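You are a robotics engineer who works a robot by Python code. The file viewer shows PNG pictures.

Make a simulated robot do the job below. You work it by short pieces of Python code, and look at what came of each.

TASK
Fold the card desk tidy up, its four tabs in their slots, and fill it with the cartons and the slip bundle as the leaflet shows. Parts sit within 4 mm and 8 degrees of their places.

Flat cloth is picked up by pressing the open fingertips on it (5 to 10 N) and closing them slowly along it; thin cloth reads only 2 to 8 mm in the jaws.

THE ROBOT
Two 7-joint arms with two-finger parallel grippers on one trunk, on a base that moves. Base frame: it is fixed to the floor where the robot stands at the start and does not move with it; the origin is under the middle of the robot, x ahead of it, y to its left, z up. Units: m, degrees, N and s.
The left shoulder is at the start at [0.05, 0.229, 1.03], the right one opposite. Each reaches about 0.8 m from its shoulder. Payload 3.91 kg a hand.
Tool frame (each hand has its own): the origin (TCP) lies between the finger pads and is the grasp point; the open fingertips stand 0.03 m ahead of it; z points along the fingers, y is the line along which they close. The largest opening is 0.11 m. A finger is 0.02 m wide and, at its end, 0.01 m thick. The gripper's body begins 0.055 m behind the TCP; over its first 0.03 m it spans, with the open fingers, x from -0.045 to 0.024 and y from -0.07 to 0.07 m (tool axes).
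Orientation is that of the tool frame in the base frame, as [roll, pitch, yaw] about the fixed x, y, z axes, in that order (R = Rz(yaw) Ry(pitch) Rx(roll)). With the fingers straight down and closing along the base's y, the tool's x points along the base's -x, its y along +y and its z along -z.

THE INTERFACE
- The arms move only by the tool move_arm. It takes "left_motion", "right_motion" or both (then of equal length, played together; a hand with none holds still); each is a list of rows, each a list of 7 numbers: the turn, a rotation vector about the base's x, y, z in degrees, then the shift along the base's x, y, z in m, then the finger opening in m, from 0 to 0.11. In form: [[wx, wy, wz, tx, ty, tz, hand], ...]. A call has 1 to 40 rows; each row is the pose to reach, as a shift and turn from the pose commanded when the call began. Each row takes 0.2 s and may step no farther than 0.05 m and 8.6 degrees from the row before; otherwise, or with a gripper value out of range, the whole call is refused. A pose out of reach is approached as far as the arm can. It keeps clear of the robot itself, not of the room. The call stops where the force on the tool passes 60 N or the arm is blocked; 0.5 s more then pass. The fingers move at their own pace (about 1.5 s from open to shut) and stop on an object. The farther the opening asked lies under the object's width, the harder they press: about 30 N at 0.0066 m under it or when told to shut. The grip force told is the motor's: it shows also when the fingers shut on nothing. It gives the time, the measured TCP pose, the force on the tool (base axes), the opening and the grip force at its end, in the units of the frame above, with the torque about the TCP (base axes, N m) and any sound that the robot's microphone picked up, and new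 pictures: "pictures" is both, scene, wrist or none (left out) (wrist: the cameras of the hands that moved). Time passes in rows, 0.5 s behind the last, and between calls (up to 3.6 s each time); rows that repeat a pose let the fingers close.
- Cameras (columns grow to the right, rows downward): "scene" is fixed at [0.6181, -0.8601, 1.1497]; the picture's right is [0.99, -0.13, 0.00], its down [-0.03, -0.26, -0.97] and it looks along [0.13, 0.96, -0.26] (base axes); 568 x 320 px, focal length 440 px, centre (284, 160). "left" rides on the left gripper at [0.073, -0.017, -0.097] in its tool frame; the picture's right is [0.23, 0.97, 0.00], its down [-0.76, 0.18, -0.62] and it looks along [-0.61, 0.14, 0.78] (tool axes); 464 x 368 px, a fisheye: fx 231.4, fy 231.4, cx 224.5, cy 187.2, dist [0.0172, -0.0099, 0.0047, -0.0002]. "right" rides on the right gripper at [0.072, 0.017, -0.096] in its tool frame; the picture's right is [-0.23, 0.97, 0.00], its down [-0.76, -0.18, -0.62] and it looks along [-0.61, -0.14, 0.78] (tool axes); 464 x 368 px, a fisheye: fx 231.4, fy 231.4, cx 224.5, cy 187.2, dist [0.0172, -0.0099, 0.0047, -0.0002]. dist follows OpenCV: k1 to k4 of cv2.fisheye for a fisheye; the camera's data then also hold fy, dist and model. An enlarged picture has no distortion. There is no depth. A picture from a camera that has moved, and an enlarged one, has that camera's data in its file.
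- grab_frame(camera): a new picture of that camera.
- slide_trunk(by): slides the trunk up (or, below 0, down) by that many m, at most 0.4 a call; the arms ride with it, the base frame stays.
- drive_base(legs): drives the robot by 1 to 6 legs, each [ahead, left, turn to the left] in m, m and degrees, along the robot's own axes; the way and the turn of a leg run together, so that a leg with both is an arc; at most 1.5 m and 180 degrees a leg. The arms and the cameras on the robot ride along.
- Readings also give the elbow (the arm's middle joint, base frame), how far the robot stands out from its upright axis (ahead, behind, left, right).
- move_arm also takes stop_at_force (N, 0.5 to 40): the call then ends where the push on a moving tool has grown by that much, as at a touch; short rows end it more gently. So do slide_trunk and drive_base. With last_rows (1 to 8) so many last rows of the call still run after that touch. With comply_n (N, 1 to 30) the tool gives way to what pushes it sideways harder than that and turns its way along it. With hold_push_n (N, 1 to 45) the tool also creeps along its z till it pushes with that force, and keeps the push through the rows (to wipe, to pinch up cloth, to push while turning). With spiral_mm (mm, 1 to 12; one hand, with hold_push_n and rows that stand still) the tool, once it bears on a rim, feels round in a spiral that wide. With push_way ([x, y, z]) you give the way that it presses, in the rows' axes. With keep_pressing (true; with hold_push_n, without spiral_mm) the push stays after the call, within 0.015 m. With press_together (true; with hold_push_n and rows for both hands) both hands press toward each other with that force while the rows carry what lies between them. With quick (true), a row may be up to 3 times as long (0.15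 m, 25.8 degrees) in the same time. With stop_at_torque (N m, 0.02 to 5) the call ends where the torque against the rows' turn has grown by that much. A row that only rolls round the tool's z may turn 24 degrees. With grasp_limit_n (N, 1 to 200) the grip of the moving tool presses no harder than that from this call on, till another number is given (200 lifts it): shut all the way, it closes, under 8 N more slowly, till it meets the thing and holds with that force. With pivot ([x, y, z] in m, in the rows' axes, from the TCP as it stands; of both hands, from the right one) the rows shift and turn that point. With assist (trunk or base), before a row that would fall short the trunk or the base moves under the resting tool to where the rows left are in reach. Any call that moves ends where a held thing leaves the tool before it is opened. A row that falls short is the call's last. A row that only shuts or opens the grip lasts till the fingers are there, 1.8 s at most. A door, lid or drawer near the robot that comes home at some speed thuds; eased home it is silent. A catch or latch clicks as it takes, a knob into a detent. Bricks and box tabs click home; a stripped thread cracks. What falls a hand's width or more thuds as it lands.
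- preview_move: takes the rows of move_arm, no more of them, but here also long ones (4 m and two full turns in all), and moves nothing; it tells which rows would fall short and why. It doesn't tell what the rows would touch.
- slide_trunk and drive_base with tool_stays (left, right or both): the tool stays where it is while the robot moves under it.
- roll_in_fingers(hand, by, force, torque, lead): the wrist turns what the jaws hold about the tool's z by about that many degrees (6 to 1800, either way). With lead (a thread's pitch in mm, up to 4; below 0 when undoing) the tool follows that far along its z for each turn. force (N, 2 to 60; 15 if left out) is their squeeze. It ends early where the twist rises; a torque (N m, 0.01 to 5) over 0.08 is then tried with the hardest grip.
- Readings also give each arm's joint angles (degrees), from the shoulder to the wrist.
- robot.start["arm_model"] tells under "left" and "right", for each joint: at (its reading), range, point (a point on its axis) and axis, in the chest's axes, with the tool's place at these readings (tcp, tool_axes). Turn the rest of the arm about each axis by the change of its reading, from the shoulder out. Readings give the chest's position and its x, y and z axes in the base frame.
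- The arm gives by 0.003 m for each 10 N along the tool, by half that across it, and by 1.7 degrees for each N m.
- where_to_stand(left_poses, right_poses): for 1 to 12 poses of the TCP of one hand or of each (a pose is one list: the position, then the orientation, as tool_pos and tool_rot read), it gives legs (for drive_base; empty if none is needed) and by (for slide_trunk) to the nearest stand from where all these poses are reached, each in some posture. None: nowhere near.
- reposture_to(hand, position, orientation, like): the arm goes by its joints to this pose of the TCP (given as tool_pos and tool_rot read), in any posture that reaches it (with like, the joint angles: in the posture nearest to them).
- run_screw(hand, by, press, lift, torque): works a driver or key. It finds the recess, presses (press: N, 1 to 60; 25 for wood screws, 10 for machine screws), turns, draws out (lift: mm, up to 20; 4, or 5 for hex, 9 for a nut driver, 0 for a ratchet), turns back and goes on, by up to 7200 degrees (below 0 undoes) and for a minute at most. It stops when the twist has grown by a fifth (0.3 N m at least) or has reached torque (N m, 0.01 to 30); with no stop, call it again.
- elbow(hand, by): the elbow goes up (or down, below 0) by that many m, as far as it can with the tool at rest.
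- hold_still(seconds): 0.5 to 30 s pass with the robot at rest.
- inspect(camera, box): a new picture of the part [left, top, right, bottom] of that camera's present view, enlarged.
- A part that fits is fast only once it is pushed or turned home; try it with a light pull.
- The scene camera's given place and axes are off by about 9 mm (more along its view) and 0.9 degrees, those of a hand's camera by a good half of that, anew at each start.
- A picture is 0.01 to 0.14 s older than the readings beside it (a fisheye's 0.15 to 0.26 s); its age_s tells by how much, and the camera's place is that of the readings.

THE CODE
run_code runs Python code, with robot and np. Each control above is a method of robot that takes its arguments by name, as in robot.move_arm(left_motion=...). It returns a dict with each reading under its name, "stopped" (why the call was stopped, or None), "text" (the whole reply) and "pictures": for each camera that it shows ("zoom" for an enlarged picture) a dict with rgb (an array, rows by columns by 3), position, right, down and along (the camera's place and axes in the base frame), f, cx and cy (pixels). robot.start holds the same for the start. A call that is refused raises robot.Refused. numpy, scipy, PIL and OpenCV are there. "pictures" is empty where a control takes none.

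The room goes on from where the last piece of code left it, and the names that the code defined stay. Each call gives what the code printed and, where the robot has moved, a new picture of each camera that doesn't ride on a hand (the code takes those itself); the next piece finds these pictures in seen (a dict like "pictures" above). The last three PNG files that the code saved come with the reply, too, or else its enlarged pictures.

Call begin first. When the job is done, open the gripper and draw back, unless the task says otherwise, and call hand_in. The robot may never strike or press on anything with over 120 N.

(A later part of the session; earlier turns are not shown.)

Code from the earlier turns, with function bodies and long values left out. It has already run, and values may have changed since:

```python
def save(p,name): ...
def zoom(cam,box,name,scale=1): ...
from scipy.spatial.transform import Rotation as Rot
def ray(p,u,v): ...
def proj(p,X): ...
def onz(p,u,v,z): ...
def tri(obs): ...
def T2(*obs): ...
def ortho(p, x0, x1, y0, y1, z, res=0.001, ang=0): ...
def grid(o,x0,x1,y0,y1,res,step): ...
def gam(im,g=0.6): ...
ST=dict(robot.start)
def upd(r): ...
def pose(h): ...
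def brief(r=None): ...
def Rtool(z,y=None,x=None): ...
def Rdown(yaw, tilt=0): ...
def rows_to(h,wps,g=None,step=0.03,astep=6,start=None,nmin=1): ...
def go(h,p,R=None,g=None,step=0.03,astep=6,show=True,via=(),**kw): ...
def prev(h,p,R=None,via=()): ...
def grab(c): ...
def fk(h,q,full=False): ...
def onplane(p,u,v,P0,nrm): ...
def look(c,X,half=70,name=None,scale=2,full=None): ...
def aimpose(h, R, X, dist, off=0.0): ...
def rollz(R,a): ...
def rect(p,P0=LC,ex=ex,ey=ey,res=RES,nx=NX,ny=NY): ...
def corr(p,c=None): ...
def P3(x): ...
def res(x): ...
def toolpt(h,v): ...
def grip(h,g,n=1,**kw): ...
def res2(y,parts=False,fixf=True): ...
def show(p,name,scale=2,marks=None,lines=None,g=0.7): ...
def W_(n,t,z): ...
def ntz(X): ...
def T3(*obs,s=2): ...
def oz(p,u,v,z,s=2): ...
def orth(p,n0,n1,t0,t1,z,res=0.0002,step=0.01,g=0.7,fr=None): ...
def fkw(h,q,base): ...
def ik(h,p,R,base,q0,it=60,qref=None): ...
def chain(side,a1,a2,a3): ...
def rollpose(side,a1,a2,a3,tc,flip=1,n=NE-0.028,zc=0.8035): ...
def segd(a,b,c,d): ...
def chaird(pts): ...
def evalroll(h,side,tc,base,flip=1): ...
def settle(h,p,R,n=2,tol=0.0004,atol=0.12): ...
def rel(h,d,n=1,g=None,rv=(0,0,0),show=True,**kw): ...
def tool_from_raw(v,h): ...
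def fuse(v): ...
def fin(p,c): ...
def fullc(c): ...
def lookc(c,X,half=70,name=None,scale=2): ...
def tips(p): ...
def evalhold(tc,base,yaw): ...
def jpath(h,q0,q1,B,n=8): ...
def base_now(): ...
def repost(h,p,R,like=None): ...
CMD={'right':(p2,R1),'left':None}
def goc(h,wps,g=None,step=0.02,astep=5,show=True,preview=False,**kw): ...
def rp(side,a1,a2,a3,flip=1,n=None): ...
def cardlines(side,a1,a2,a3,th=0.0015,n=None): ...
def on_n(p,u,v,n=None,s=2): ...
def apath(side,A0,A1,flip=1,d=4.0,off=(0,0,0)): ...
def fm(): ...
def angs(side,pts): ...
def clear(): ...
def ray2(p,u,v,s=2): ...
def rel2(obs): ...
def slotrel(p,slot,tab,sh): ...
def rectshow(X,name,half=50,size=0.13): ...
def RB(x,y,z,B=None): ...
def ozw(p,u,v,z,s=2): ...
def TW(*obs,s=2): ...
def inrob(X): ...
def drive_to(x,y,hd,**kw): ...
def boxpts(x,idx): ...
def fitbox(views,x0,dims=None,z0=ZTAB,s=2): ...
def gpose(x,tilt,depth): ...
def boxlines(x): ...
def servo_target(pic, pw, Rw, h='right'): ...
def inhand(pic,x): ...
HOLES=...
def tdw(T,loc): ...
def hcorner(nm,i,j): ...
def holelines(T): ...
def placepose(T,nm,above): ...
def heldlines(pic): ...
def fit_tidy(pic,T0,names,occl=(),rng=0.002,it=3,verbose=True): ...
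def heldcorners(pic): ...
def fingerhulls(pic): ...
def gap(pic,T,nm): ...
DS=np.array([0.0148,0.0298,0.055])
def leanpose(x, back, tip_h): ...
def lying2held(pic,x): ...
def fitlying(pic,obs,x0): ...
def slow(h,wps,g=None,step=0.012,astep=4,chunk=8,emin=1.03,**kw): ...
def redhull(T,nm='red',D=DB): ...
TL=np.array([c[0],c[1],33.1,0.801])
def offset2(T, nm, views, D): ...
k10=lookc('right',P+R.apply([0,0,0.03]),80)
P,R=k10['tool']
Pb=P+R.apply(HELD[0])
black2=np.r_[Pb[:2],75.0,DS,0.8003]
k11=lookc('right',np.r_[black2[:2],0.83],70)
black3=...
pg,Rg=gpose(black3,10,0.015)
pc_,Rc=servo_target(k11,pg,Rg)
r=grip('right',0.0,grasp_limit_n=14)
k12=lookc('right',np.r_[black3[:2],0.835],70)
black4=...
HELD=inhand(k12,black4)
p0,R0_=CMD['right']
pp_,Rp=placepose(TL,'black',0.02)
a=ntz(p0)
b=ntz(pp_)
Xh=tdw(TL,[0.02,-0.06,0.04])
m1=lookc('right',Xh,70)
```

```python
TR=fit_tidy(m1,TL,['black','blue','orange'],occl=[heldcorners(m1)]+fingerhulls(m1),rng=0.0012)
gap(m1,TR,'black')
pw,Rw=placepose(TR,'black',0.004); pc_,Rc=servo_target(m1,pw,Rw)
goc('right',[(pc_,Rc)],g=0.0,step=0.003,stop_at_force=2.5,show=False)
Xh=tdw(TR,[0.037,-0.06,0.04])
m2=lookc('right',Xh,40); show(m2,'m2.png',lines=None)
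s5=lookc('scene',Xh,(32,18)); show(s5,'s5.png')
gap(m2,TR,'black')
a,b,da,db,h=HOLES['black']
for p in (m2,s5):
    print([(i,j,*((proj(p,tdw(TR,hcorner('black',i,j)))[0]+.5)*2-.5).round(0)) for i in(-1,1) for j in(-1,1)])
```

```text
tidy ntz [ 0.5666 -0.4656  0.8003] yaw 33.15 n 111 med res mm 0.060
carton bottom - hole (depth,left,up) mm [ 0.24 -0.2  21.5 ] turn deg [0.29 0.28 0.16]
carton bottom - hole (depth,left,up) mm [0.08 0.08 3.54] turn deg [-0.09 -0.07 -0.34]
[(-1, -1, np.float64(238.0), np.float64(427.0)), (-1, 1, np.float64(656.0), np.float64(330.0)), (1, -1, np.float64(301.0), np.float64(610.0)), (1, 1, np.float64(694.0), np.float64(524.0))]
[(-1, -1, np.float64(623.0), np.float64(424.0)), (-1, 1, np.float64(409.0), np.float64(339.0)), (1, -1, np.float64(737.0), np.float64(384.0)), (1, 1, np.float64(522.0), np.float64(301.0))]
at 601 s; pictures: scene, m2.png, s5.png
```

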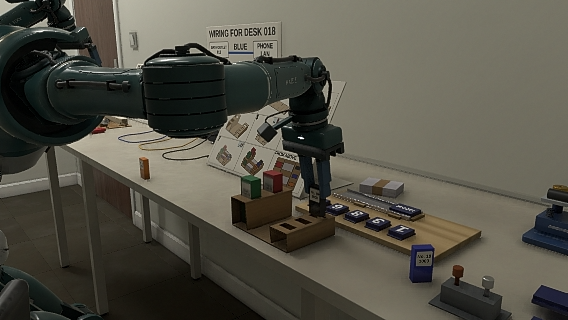

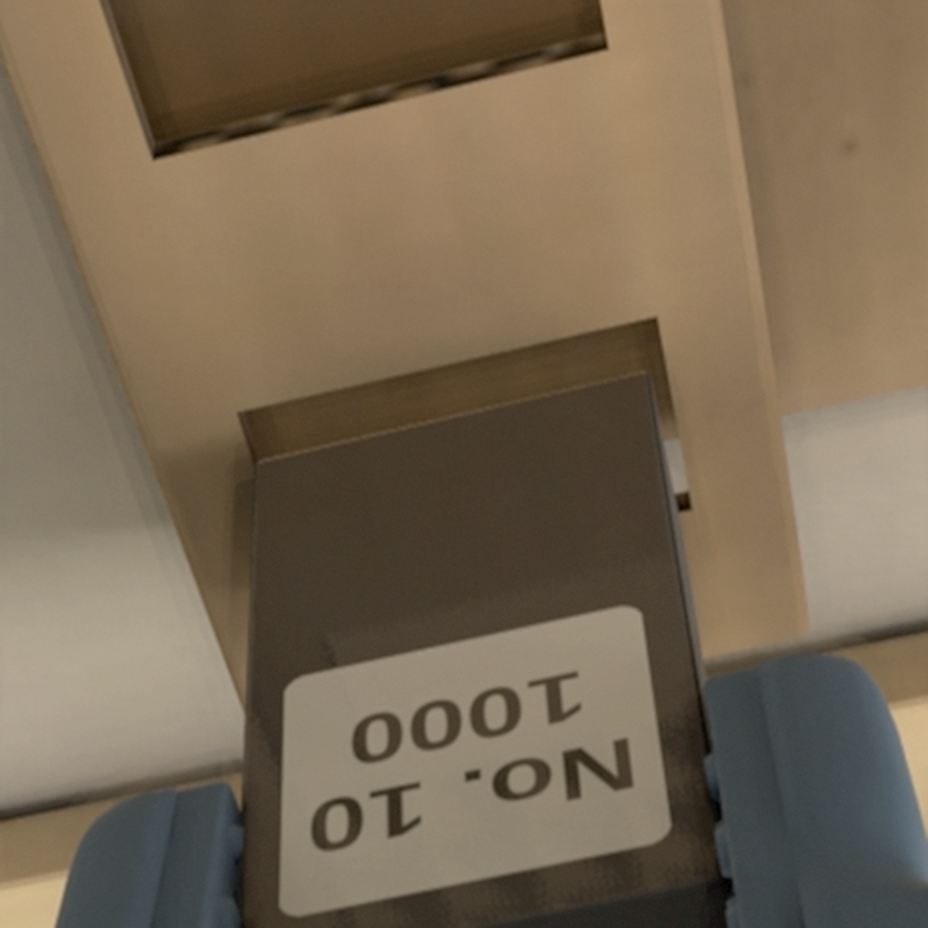

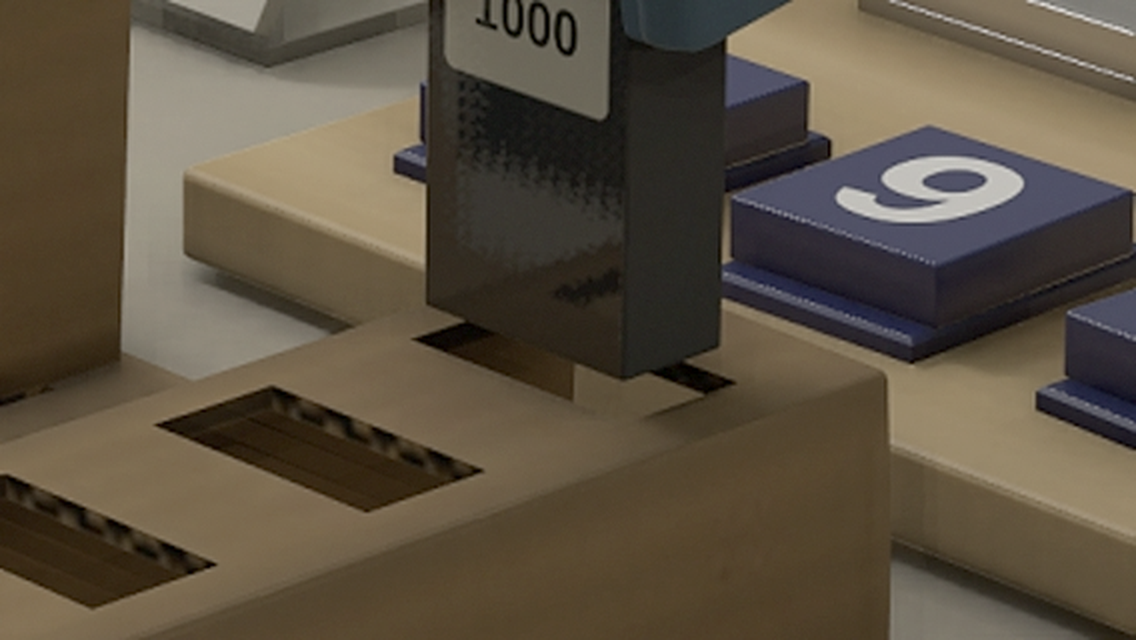

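```python
DSm=np.array([0.0147,0.0297,0.055])
d=offset2(TR,'black',[(m2,[(-1,-1,238,413),(-1,1,657,318),(1,1,692,509)],[(-1,-1,257,462),(-1,1,649,371)]),(s5,[(-1,1,413,339),(1,-1,737,383)],[(-1,1,427,303),(-1,-1,623,379),(1,-1,719,346)])],DSm)
def insert(T,d,rest,pre=0.012):
    cor=-Rot.from_euler('z',T[2],degrees=True).apply([d[0],d[1],0])
    p0,R0_=CMD['right']
    r=goc('right',[(p0+cor,R0_)],g=0.0,show=False)
    r=goc('right',[(p0+cor+[0,0,-pre],R0_)],g=0.0,step=0.001,stop_at_force=2.5)
    fm(); return r
assert np.abs(d[:2]).max()<0.0012
r=insert(TR,d,0)
m3=lookc('right',Xh,40); show(m3,'m3.png')
s6=lookc('scene',Xh,(32,18)); show(s6,'s6.png')
```

```text
carton - hole (depth,left,up) mm [0.32 0.08 4.38] yaw 0.05 rms 1.56
t 604.8 stopped None
  left [0.2132 0.5012 1.0997] [-179.7   24.6 -111.9] F [ 0.5 -0.3 -0.1] M [-0.04  0.01  0.03] w 0.11 g 0.1 
     q [ 150.2   83.7 -109.3  127.9  -83.8  110.5 -109.6] elb [-0.0733  0.4687  1.1259]
  right [ 0.7892 -0.1115  0.8968] [-179.9   10.1 -146.7] F [ 0.1 -0.9 -0.4] M [ 0.01  0.01 -0.04] w 0.0292 g 14.6 
     q [ 119.5   87.2 -120.6  107.5   86.7  -79.5   25.1] elb [ 0.5837 -0.3725  1.0916]
   ["right joints allow a turn about the tool's z of: [140.0, -190.0]"]
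  err ntz mm [ 0.5 -0.2 -0.2] deg [ 0.14  0.08 -0.16]
   R F ntz [-0.11 -0.01 -0.07] M ntz [-0.011  0.019  0.03 ] | L F [-0.05  0.25  0.18] M [-0.01 -0.03  0.01] w 0.0292 []
at 605 s; pictures: scene, m3.png, s6.png
```

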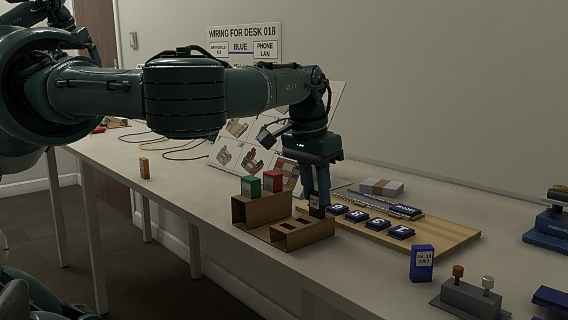

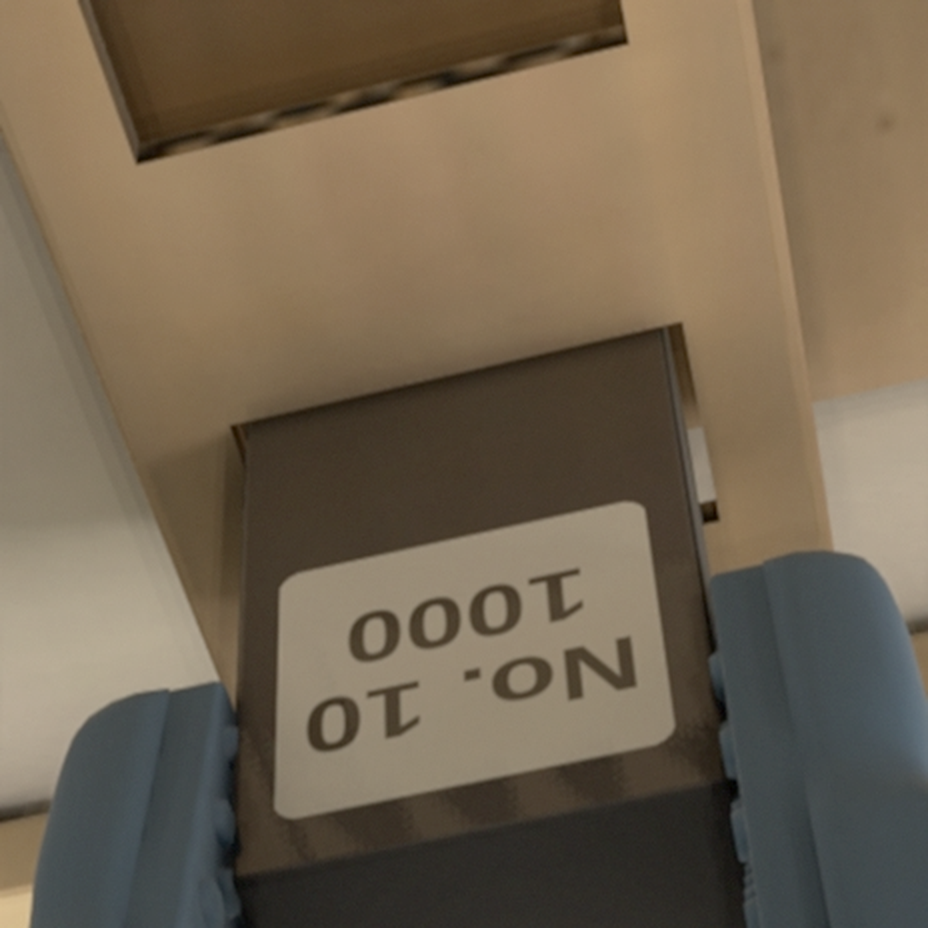

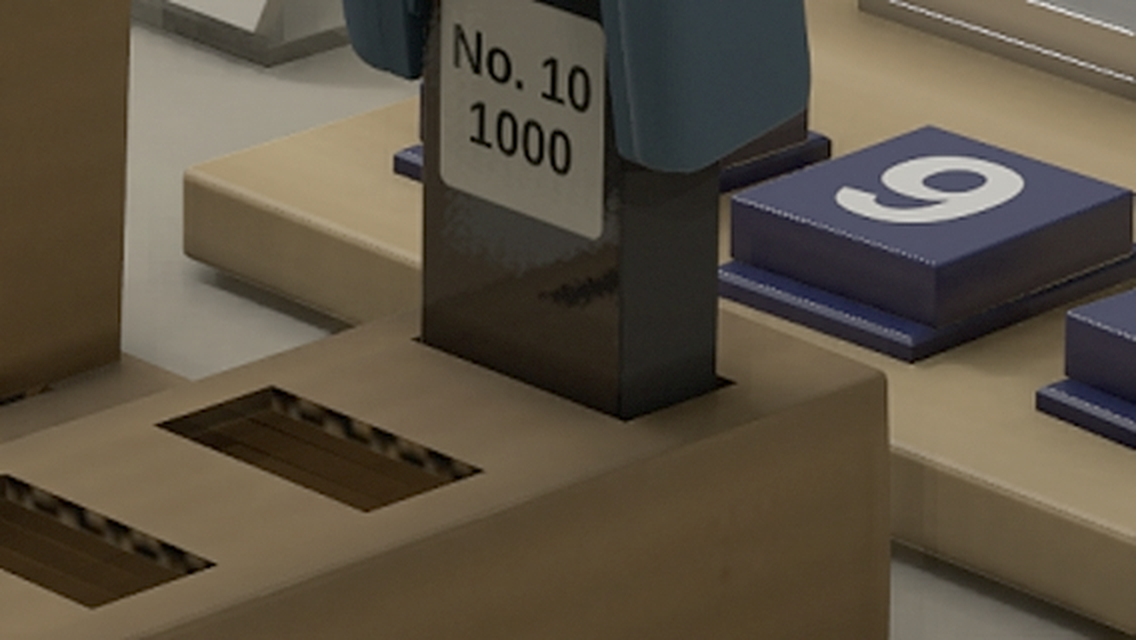

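```python
p0,R0_=CMD['right']
r=goc('right',[(p0+[0,0,-0.02],R0_)],g=0.0,step=0.002,stop_at_force=2.5,show=False); print(r['stopped'])
if not r['stopped']:
    r=rel('right',[0,0,-0.010],n=12,stop_at_force=2.0,show=False); print(r['stopped'])
CMD['right']=pose('right'); fm()
m4=lookc('right',Xh,45); show(m4,'m4.png'); gap(m4,TR,'black')
s6=lookc('scene',Xh,(46,26)); show(s6,'s6.png')
```

```text
None
stopped in row 8 (right hand): the force on the tool changed by as much as was asked; the commanded pose now lies on the row's line, as far along as the tool got
   R F ntz [ 0.12 -0.33  0.09] M ntz [-0.003 -0.022  0.01 ] | L F [ 0.1   0.45 -0.2 ] M [ 0.03 -0.02  0.  ] w 0.0292 []
carton bottom - hole (depth,left,up) mm [ -1.24   0.07 -33.24] turn deg [-0.13 -0.15 -0.3 ]
at 611 s; pictures: scene, m4.png, s6.png
```

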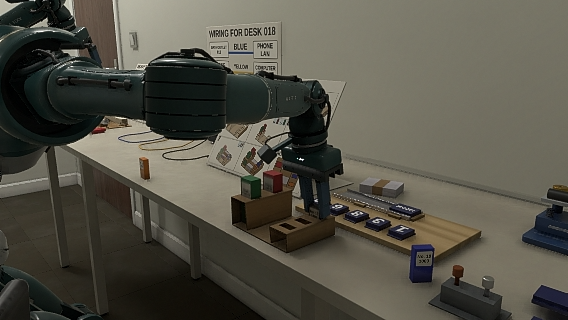

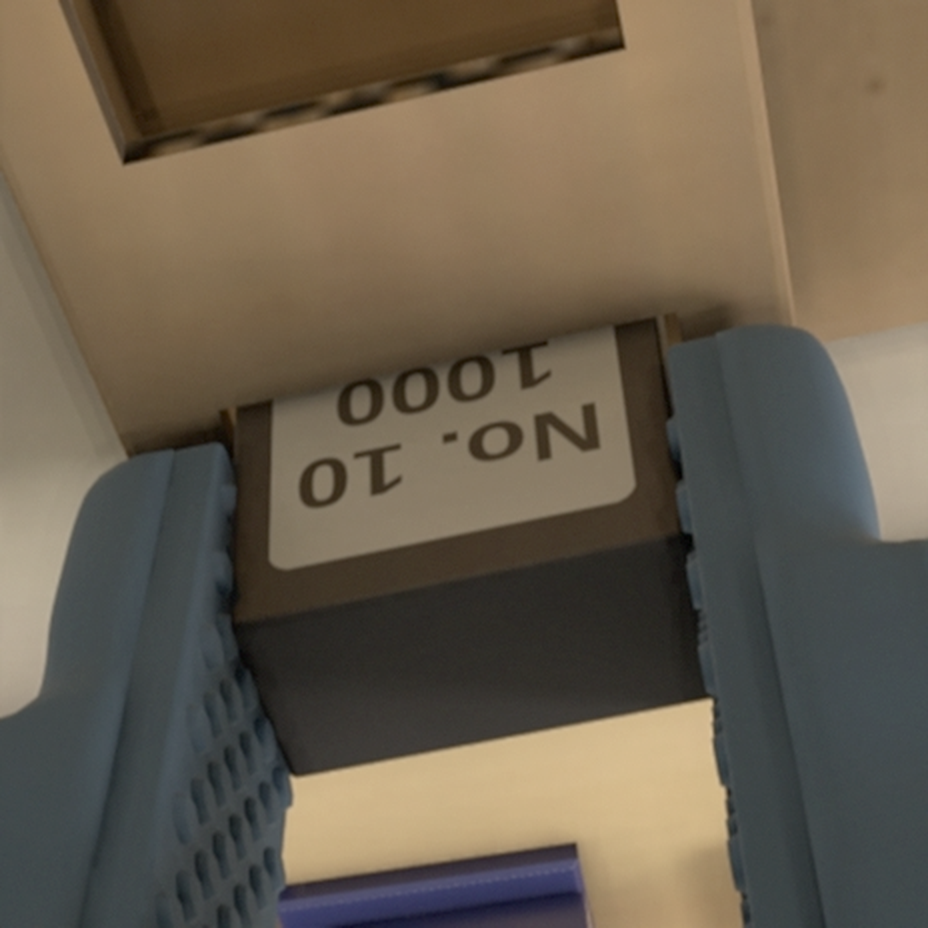

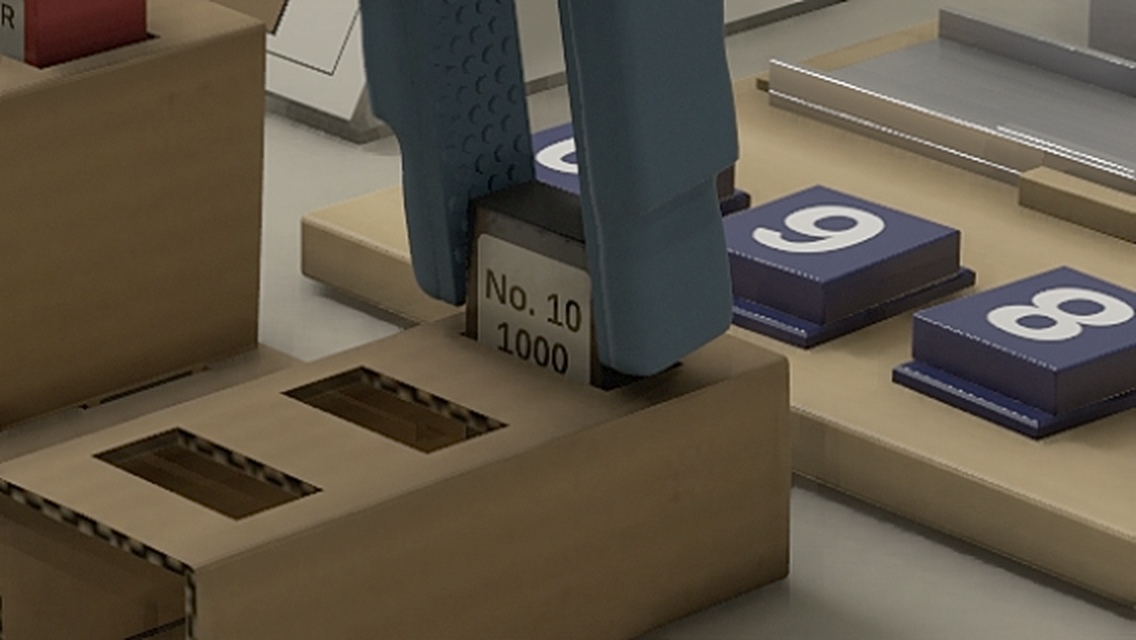

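```python
grip('right',0.046)
p0,R0_=CMD['right']
goc('right',[(p0+[0,0,0.035],R0_)],g=0.046,step=0.005,show=False)
slow('right',[(p0+[0,0,0.15],R0_)],g=0.046,emin=1.0)
s6=lookc('scene',Xh,(46,26)); show(s6,'s6.png')
s7=lookc('scene',np.array([0.915,-0.30,0.83]),(46,26)); show(s7,'s7.png')
f=lookc('right',W_(0.58,-0.66,0.81),150); show(f,'f.png')
```

```text
ntz [ 0.599 -0.526  1.   ] q [ 124.   85. -108.  104.   93.  -96.   24.] elb [ 0.3  -0.63  1.11] []
   ntz [ 0.599 -0.526  1.022] q [ 126.   83. -106.  103.   94.  -99.   24.] elb [ 0.3  -0.63  1.11] []
at 616 s; pictures: scene, s6.png, s7.png, f.png
```

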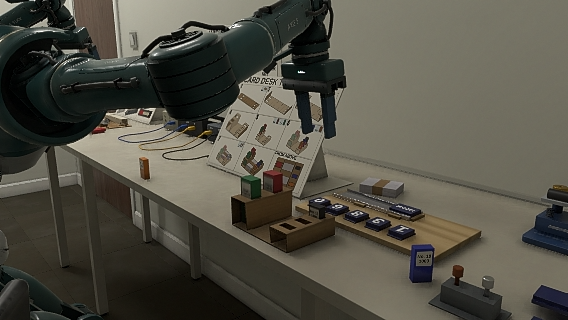

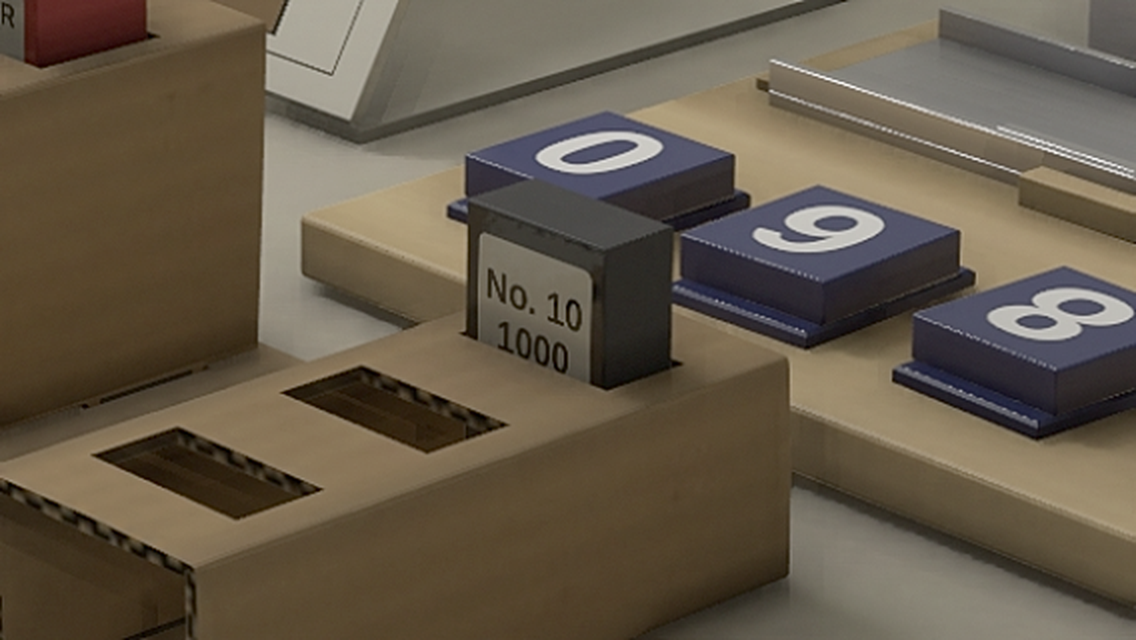

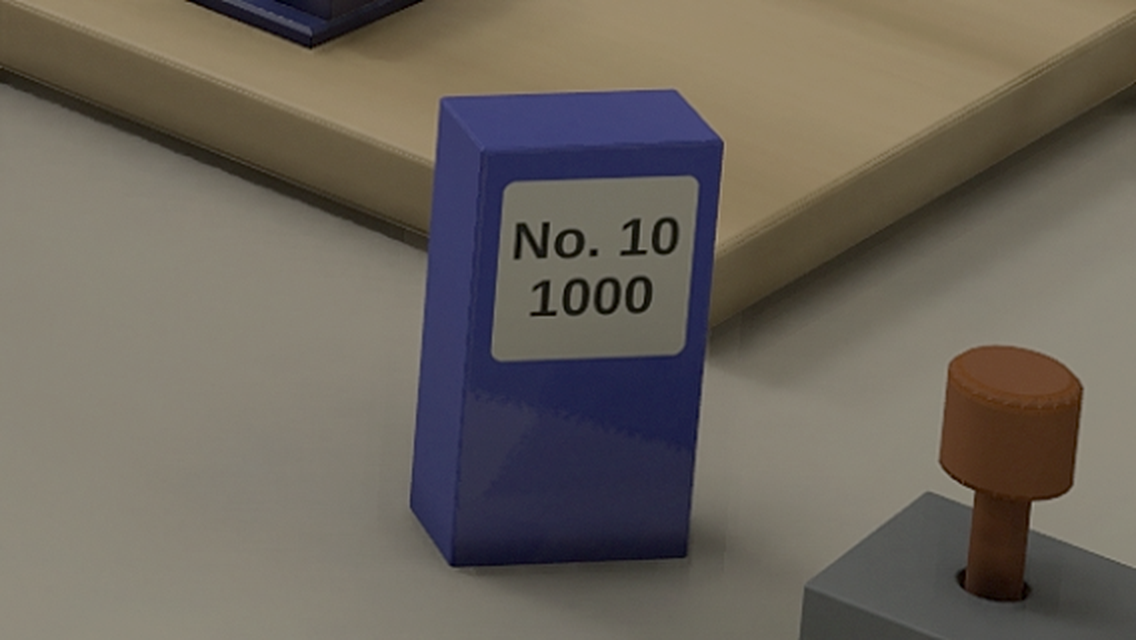

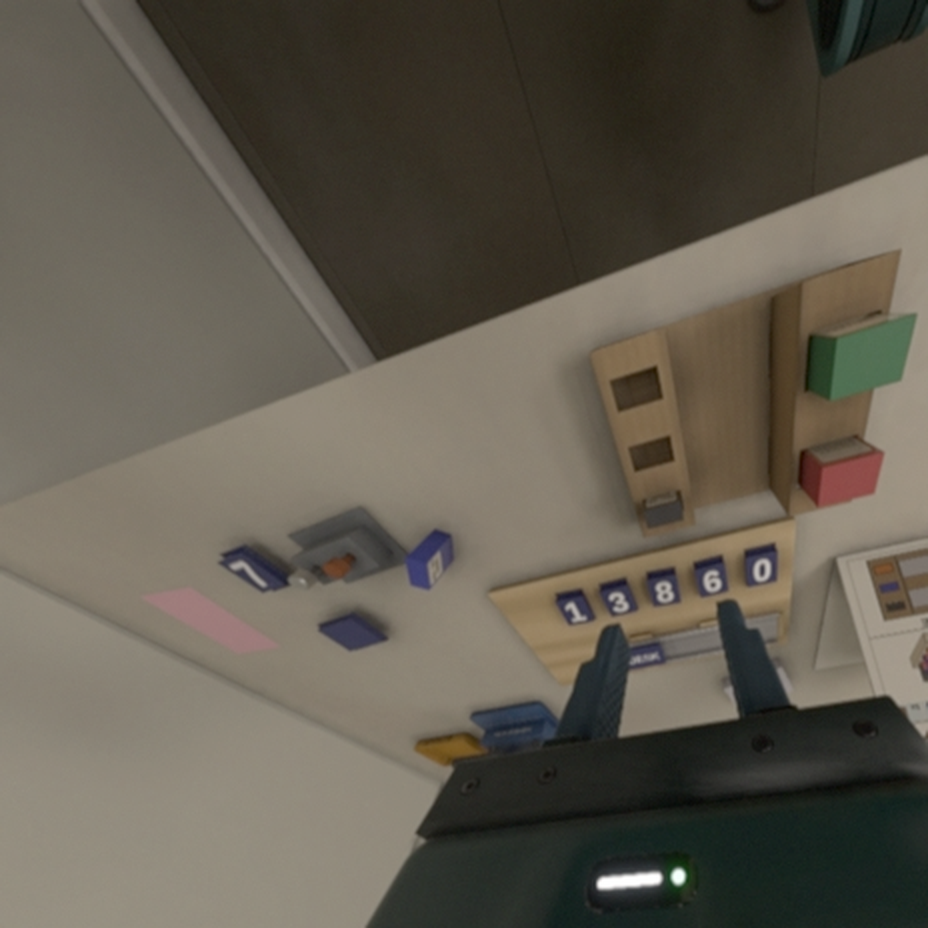

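```python
blue=fitbox([(s7,[(-1,1,1,484,151),(-1,-1,1,723,140),(1,1,1,441,98),(1,-1,1,676,90),(-1,1,0,451,565),(-1,-1,0,686,557),(1,1,0,410,507)])],np.r_[0.915,-0.30,85,DS],dims=DSm,z0=0.8003)
print(blue)
pg,Rg=gpose(blue,10,0.015)
print(goc('right',[(np.r_[pg[:2],1.02],Rg),(pg,Rg)],preview=True))
slow('right',[(np.r_[pg[:2],1.02],Rg)],g=0.05,emin=1.07)
slow('right',[(pg+[0,0,0.06],Rg)],g=0.05,emin=1.07)
print(ST['right_elbow'])
b1=lookc('right',np.r_[blue[:2],0.83],60)
show(b1,'b1.png',marks=tips(b1),lines=boxlines(blue))
f=lookc('right',np.r_[blue[:2],0.83],150); show(f,'f.png')
```

```text
ntz [ 0.5999 -0.7511  0.8003] yaw 86.72 dims [14.4332 29.505  55.2103] offs [-0.   0.   1.3] rms 0.70
[ 0.9132 -0.3    86.7223  0.0144  0.0295  0.0552  0.8003]
every row is in reach
   ntz [ 0.6   -0.618  1.021] q [ 124.   86. -103.   86.   94. -101.  -16.] elb [ 0.29 -0.63  1.1 ] []
   ntz [ 0.6   -0.708  1.02 ] q [ 122.   82. -104.   61.   94. -103.  -58.] elb [ 0.31 -0.63  1.12] []
   ntz [ 0.6   -0.755  1.019] q [ 126.   73. -115.   39.   99. -102.  -83.] elb [ 0.34 -0.61  1.14] []
   ntz [ 0.599 -0.755  0.928] q [ 114.   79. -115.   47.  104.  -90.  -81.] elb [ 0.32 -0.62  1.11] []
[0.6118, -0.3432, 1.1052]
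at 624 s; pictures: scene, b1.png, f.png
```

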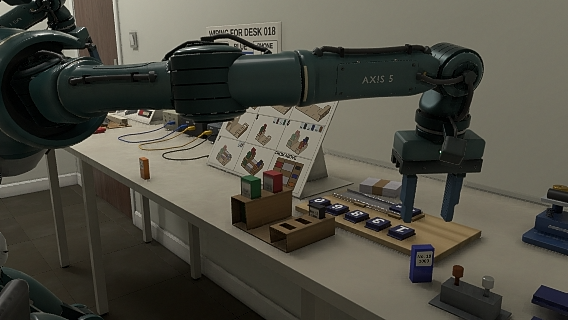

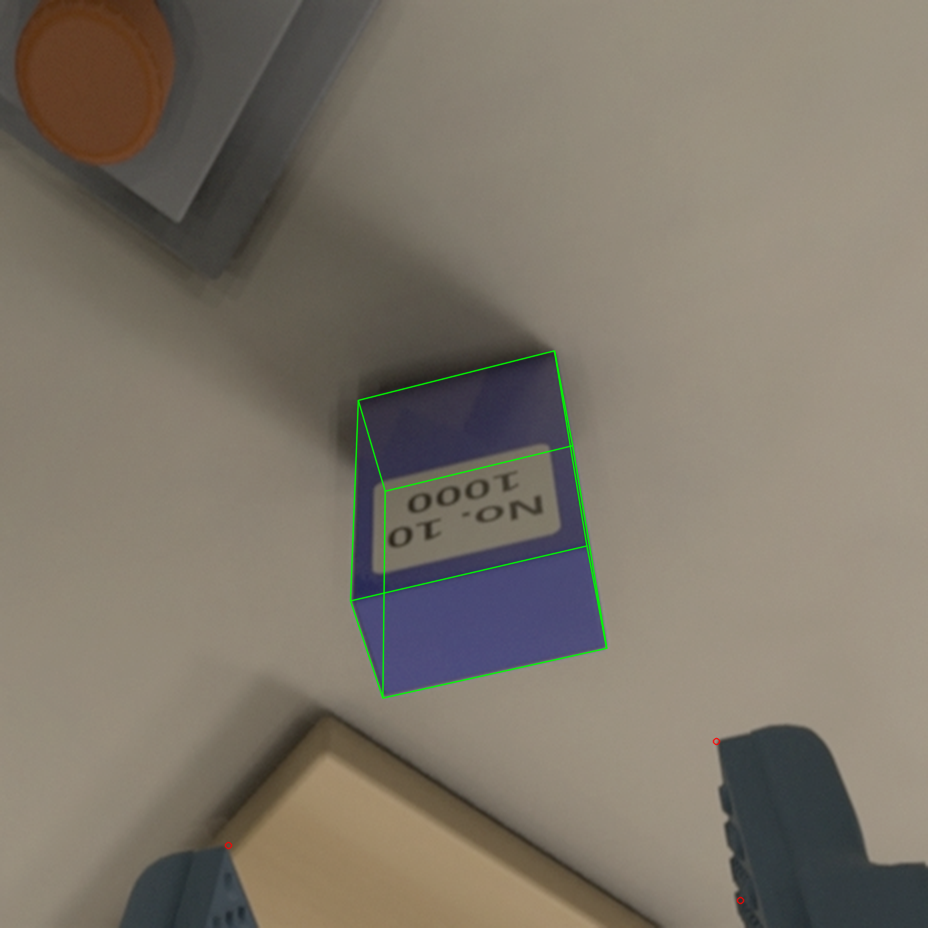

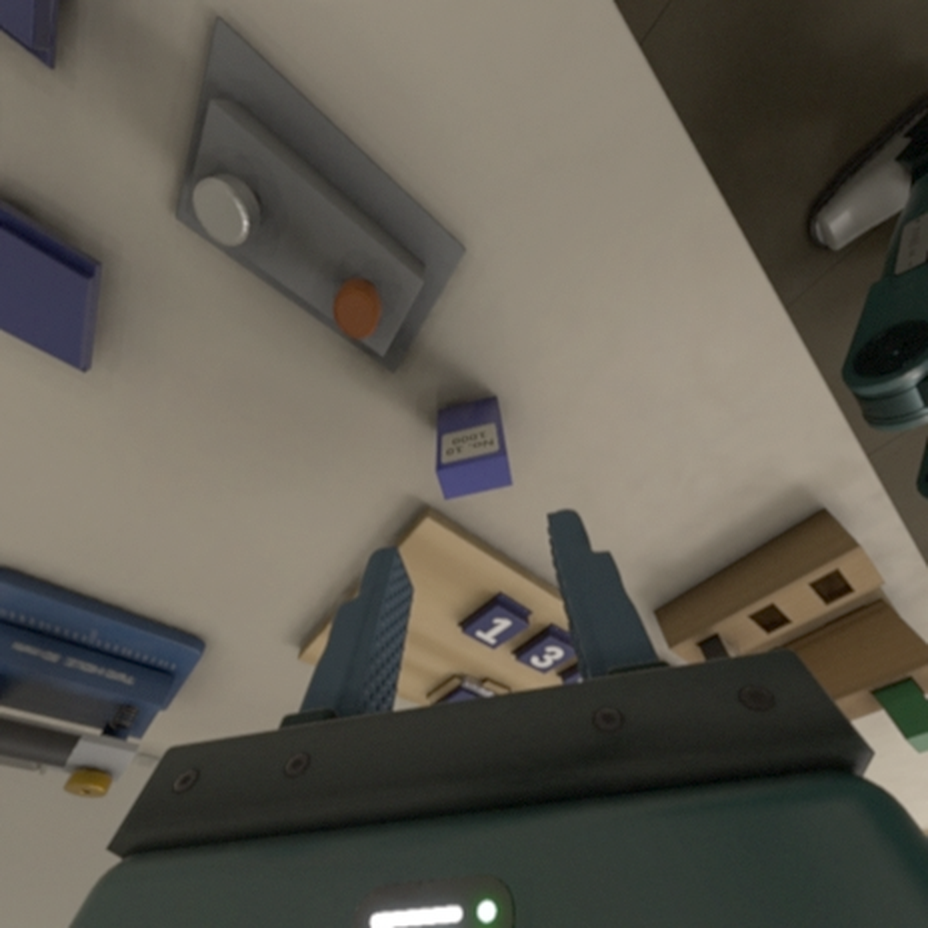

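```python
pc_,Rc=servo_target(b1,pg,Rg)
goc('right',[(pc_+[0,0,0.02],Rc)],g=0.05,step=0.008,show=False)
b2=lookc('right',np.r_[blue[:2],0.83],70)
pc_,Rc=servo_target(b2,pg,Rg)
r=goc('right',[(pc_,Rc)],g=0.05,step=0.004,stop_at_force=3,show=False); print(r['stopped'])
r=grip('right',0.0,grasp_limit_n=14); brief(r)
b3=lookc('right',np.r_[blue[:2],0.835],70)
show(b3,'b3.png',marks=tips(b3),lines=boxlines(blue)); show(b3,'b3r.png',g=0.5)
print(ntz(b3['tool'][0]-pg)*1000)
```

```text
None
t 628.2 stopped None
  left [0.2131 0.5012 1.0997] [-179.7   24.6 -111.9] F [-0.3 -1.2 -0.2] M [-0.02 -0.01  0.01] w 0.11 g 0.1 
     q [ 150.5   83.2 -109.   127.4  -83.4  110.9 -109.7] elb [-0.072   0.4744  1.1259]
  right [ 0.9126 -0.3036  0.8692] [-179.8   10.2  -93.2] F [-0.3  0.2 -0.2] M [ 0.02  0.04 -0.03] w 0.0292 g 11.7 
     q [ 103.7   79.9 -115.1   48.1  109.7  -81.5  -83.1] elb [ 0.6123 -0.3453  1.0903]
   ["right joints allow a turn about the tool's z of: [250.0, -90.0]"]
[ 0.1815  0.306  -0.6713]
at 628 s; pictures: scene, b3.png, b3r.png
```

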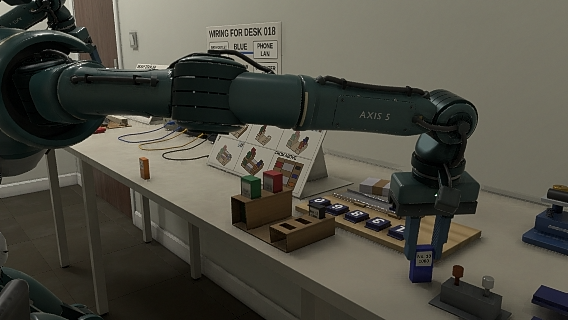

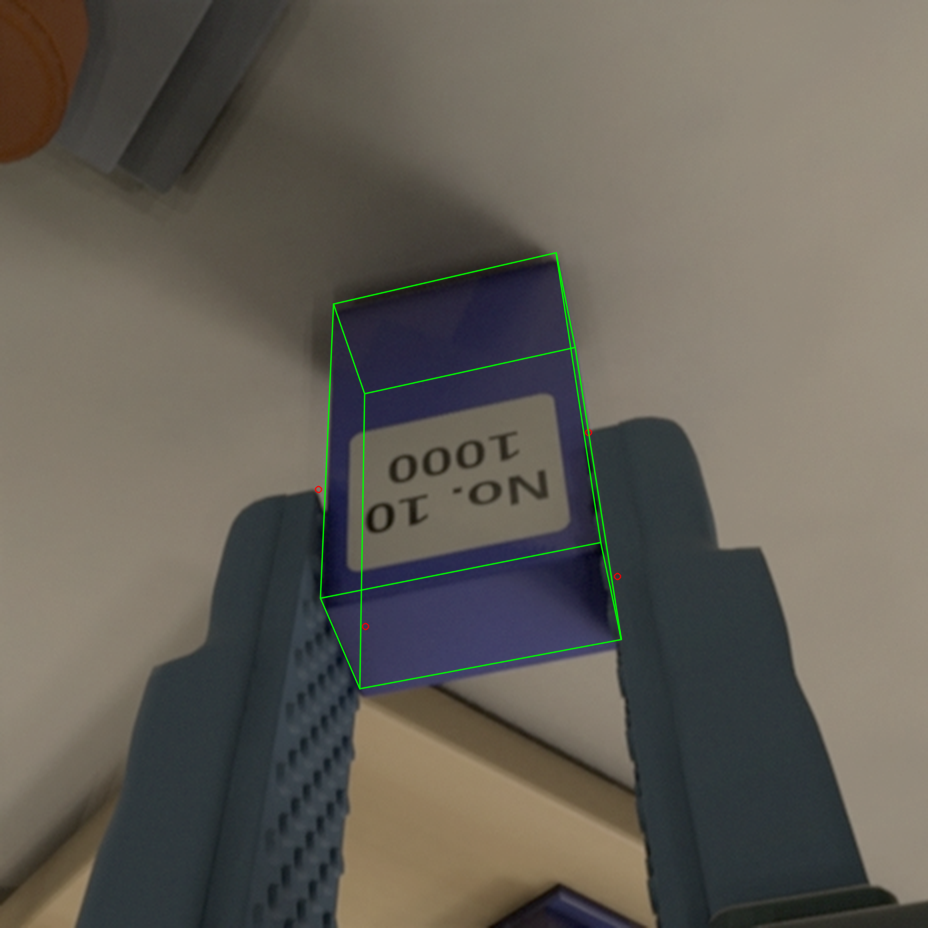

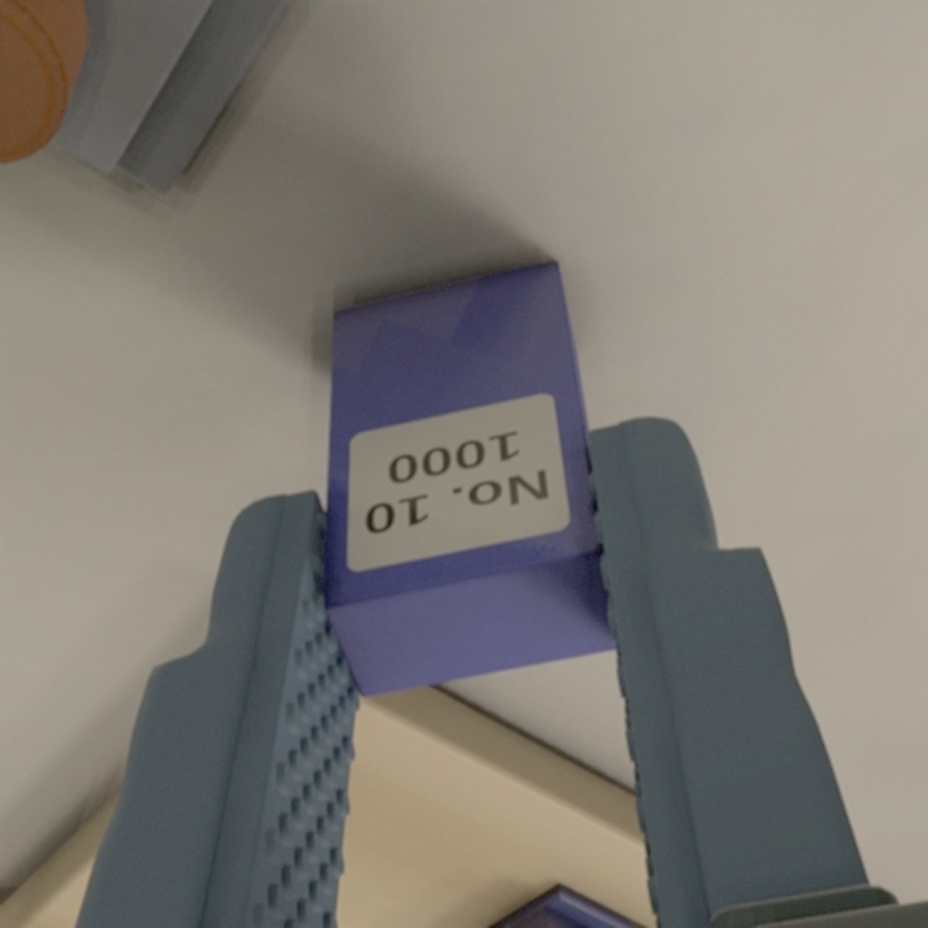

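```python
blue2=fitbox([(b3,[(-1,-1,0,334,312),(-1,1,0,557,262),(-1,-1,1,325,606),(1,-1,1,363,696)])],blue[:6],dims=DSm,z0=0.8003)
HELD=inhand(b3,blue2); print(HELD[0],HELD[1].as_euler('xyz',degrees=True))
p0,R0_=CMD['right']
goc('right',[(p0+[0,0,0.02],R0_)],g=0.0,step=0.005,show=False)
pp_,Rp=placepose(TR,'blue',0.03); print(ntz(pp_))
a=ntz(p0); b=ntz(pp_)
slow('right',[(W_(a[0],a[1],1.01),R0_)],g=0.0,emin=1.06)
slow('right',[(W_(b[0],b[1],1.01),Rp)],g=0.0,step=0.012,emin=1.06)
slow('right',[(pp_+[0,0,0.01],Rp)],g=0.0,emin=1.0)
goc('right',[(pp_,Rp)],g=0.0,step=0.003)
Xh=tdw(TR,[-0.01,-0.06,0.04])
m1=lookc('right',Xh,70); show(m1,'m1.png',marks=tips(m1),lines=heldlines(m1)+holelines(TR))
```

```text
ntz [ 0.6009 -0.7498  0.8002] yaw 86.70 dims [14.6758 29.5661 55.0525] offs [-0.   0.  -0.1] rms 0.66
[0.0071 0.0001 0.0683] [-179.824   -10.1283 -179.9665]
[ 0.5615 -0.5255  0.9355]
   ntz [ 0.597 -0.755  0.985] q [ 120.   77. -110.   45.   98.  -99.  -81.] elb [ 0.33 -0.62  1.12] []
   ntz [ 0.596 -0.754  1.01 ] q [ 122.   76. -109.   42.   96. -102.  -82.] elb [ 0.34 -0.62  1.13] []
   ntz [ 0.583 -0.663  1.01 ] q [ 124.   89. -104.   79.   93. -102.  -36.] elb [ 0.28 -0.64  1.1 ] []
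   ntz [ 0.57  -0.571  1.01 ] q [ 122.   91. -101.  102.   93. -102.    5.] elb [ 0.27 -0.64  1.09] []
   ntz [ 0.563 -0.526  1.011] q [ 121.   90. -100.  111.   93. -101.   25.] elb [ 0.27 -0.64  1.09] []
   ntz [ 0.563 -0.526  0.945] q [ 114.   93. -104.  114.   88.  -91.   25.] elb [ 0.25 -0.64  1.08] []
t 640.5 stopped None
  left [0.2132 0.5012 1.0997] [-179.7   24.6 -111.9] F [-0.5 -0.4 -0.5] M [-0.02  0.02 -0.01] w 0.11 g 0.0 
     q [ 150.3   83.4 -109.1  127.7  -83.6  110.7 -109.6] elb [-0.0737  0.4705  1.126 ]
  right [ 0.7602 -0.1315  0.935 ] [-179.9   10.1 -146.6] F [ 0.6  0.6 -0.8] M [ 0.   -0.02 -0.02] w 0.0292 g 11.6 
     q [ 112.9   93.5 -104.4  114.3   87.9  -89.2   25.3] elb [ 0.5607 -0.3935  1.0784]
   ["right joints allow a turn about the tool's z of: [140.0, -190.0]"]
  err ntz mm [ 2.6 -0.8 -0.5] deg [0.08 0.03 0.2 ]
at 641 s; pictures: scene, m1.png
```

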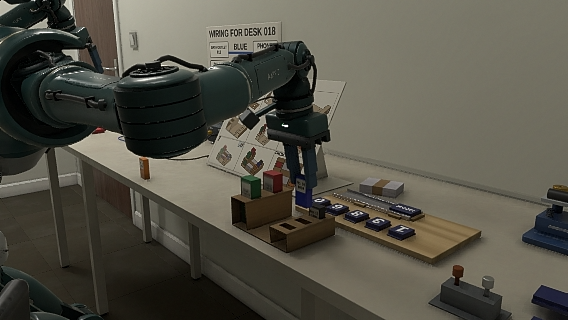

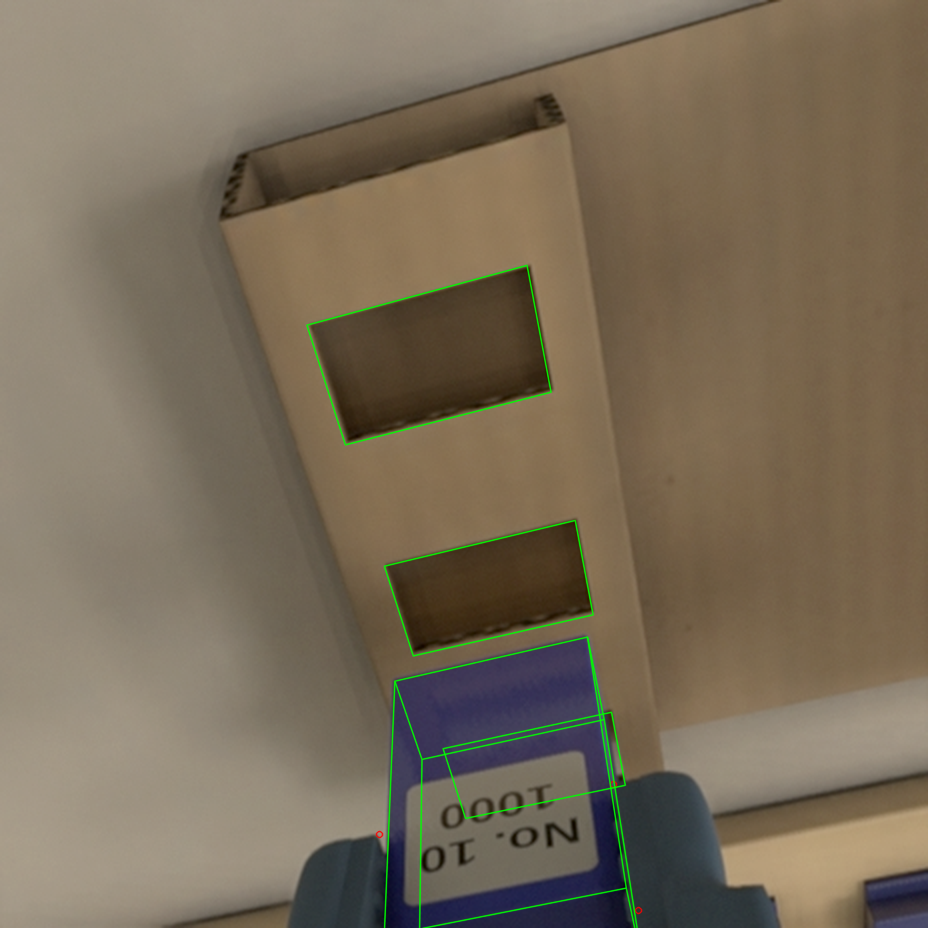

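```python
TR=fit_tidy(m1,TR,['blue','orange'],occl=[heldcorners(m1)]+fingerhulls(m1),rng=0.0012)
gap(m1,TR,'blue')
pw,Rw=placepose(TR,'blue',0.004); pc_,Rc=servo_target(m1,pw,Rw)
goc('right',[(pc_,Rc)],g=0.0,step=0.003,stop_at_force=2.5,show=False)
Xh=tdw(TR,[0.0,-0.06,0.04])
m2=lookc('right',Xh,40); show(m2,'m2.png',lines=None)
s5=lookc('scene',Xh,(32,18)); show(s5,'s5.png')
gap(m2,TR,'blue')
```

```text
tidy ntz [ 0.5674 -0.4655  0.7984] yaw 32.88 n 96 med res mm 0.107
carton bottom - hole (depth,left,up) mm [ 1.83  0.07 30.91] turn deg [0.12 0.03 0.54]
carton bottom - hole (depth,left,up) mm [-1.1   0.1   4.42] turn deg [0.17 0.14 0.05]
at 643 s; pictures: scene, m2.png, s5.png
```

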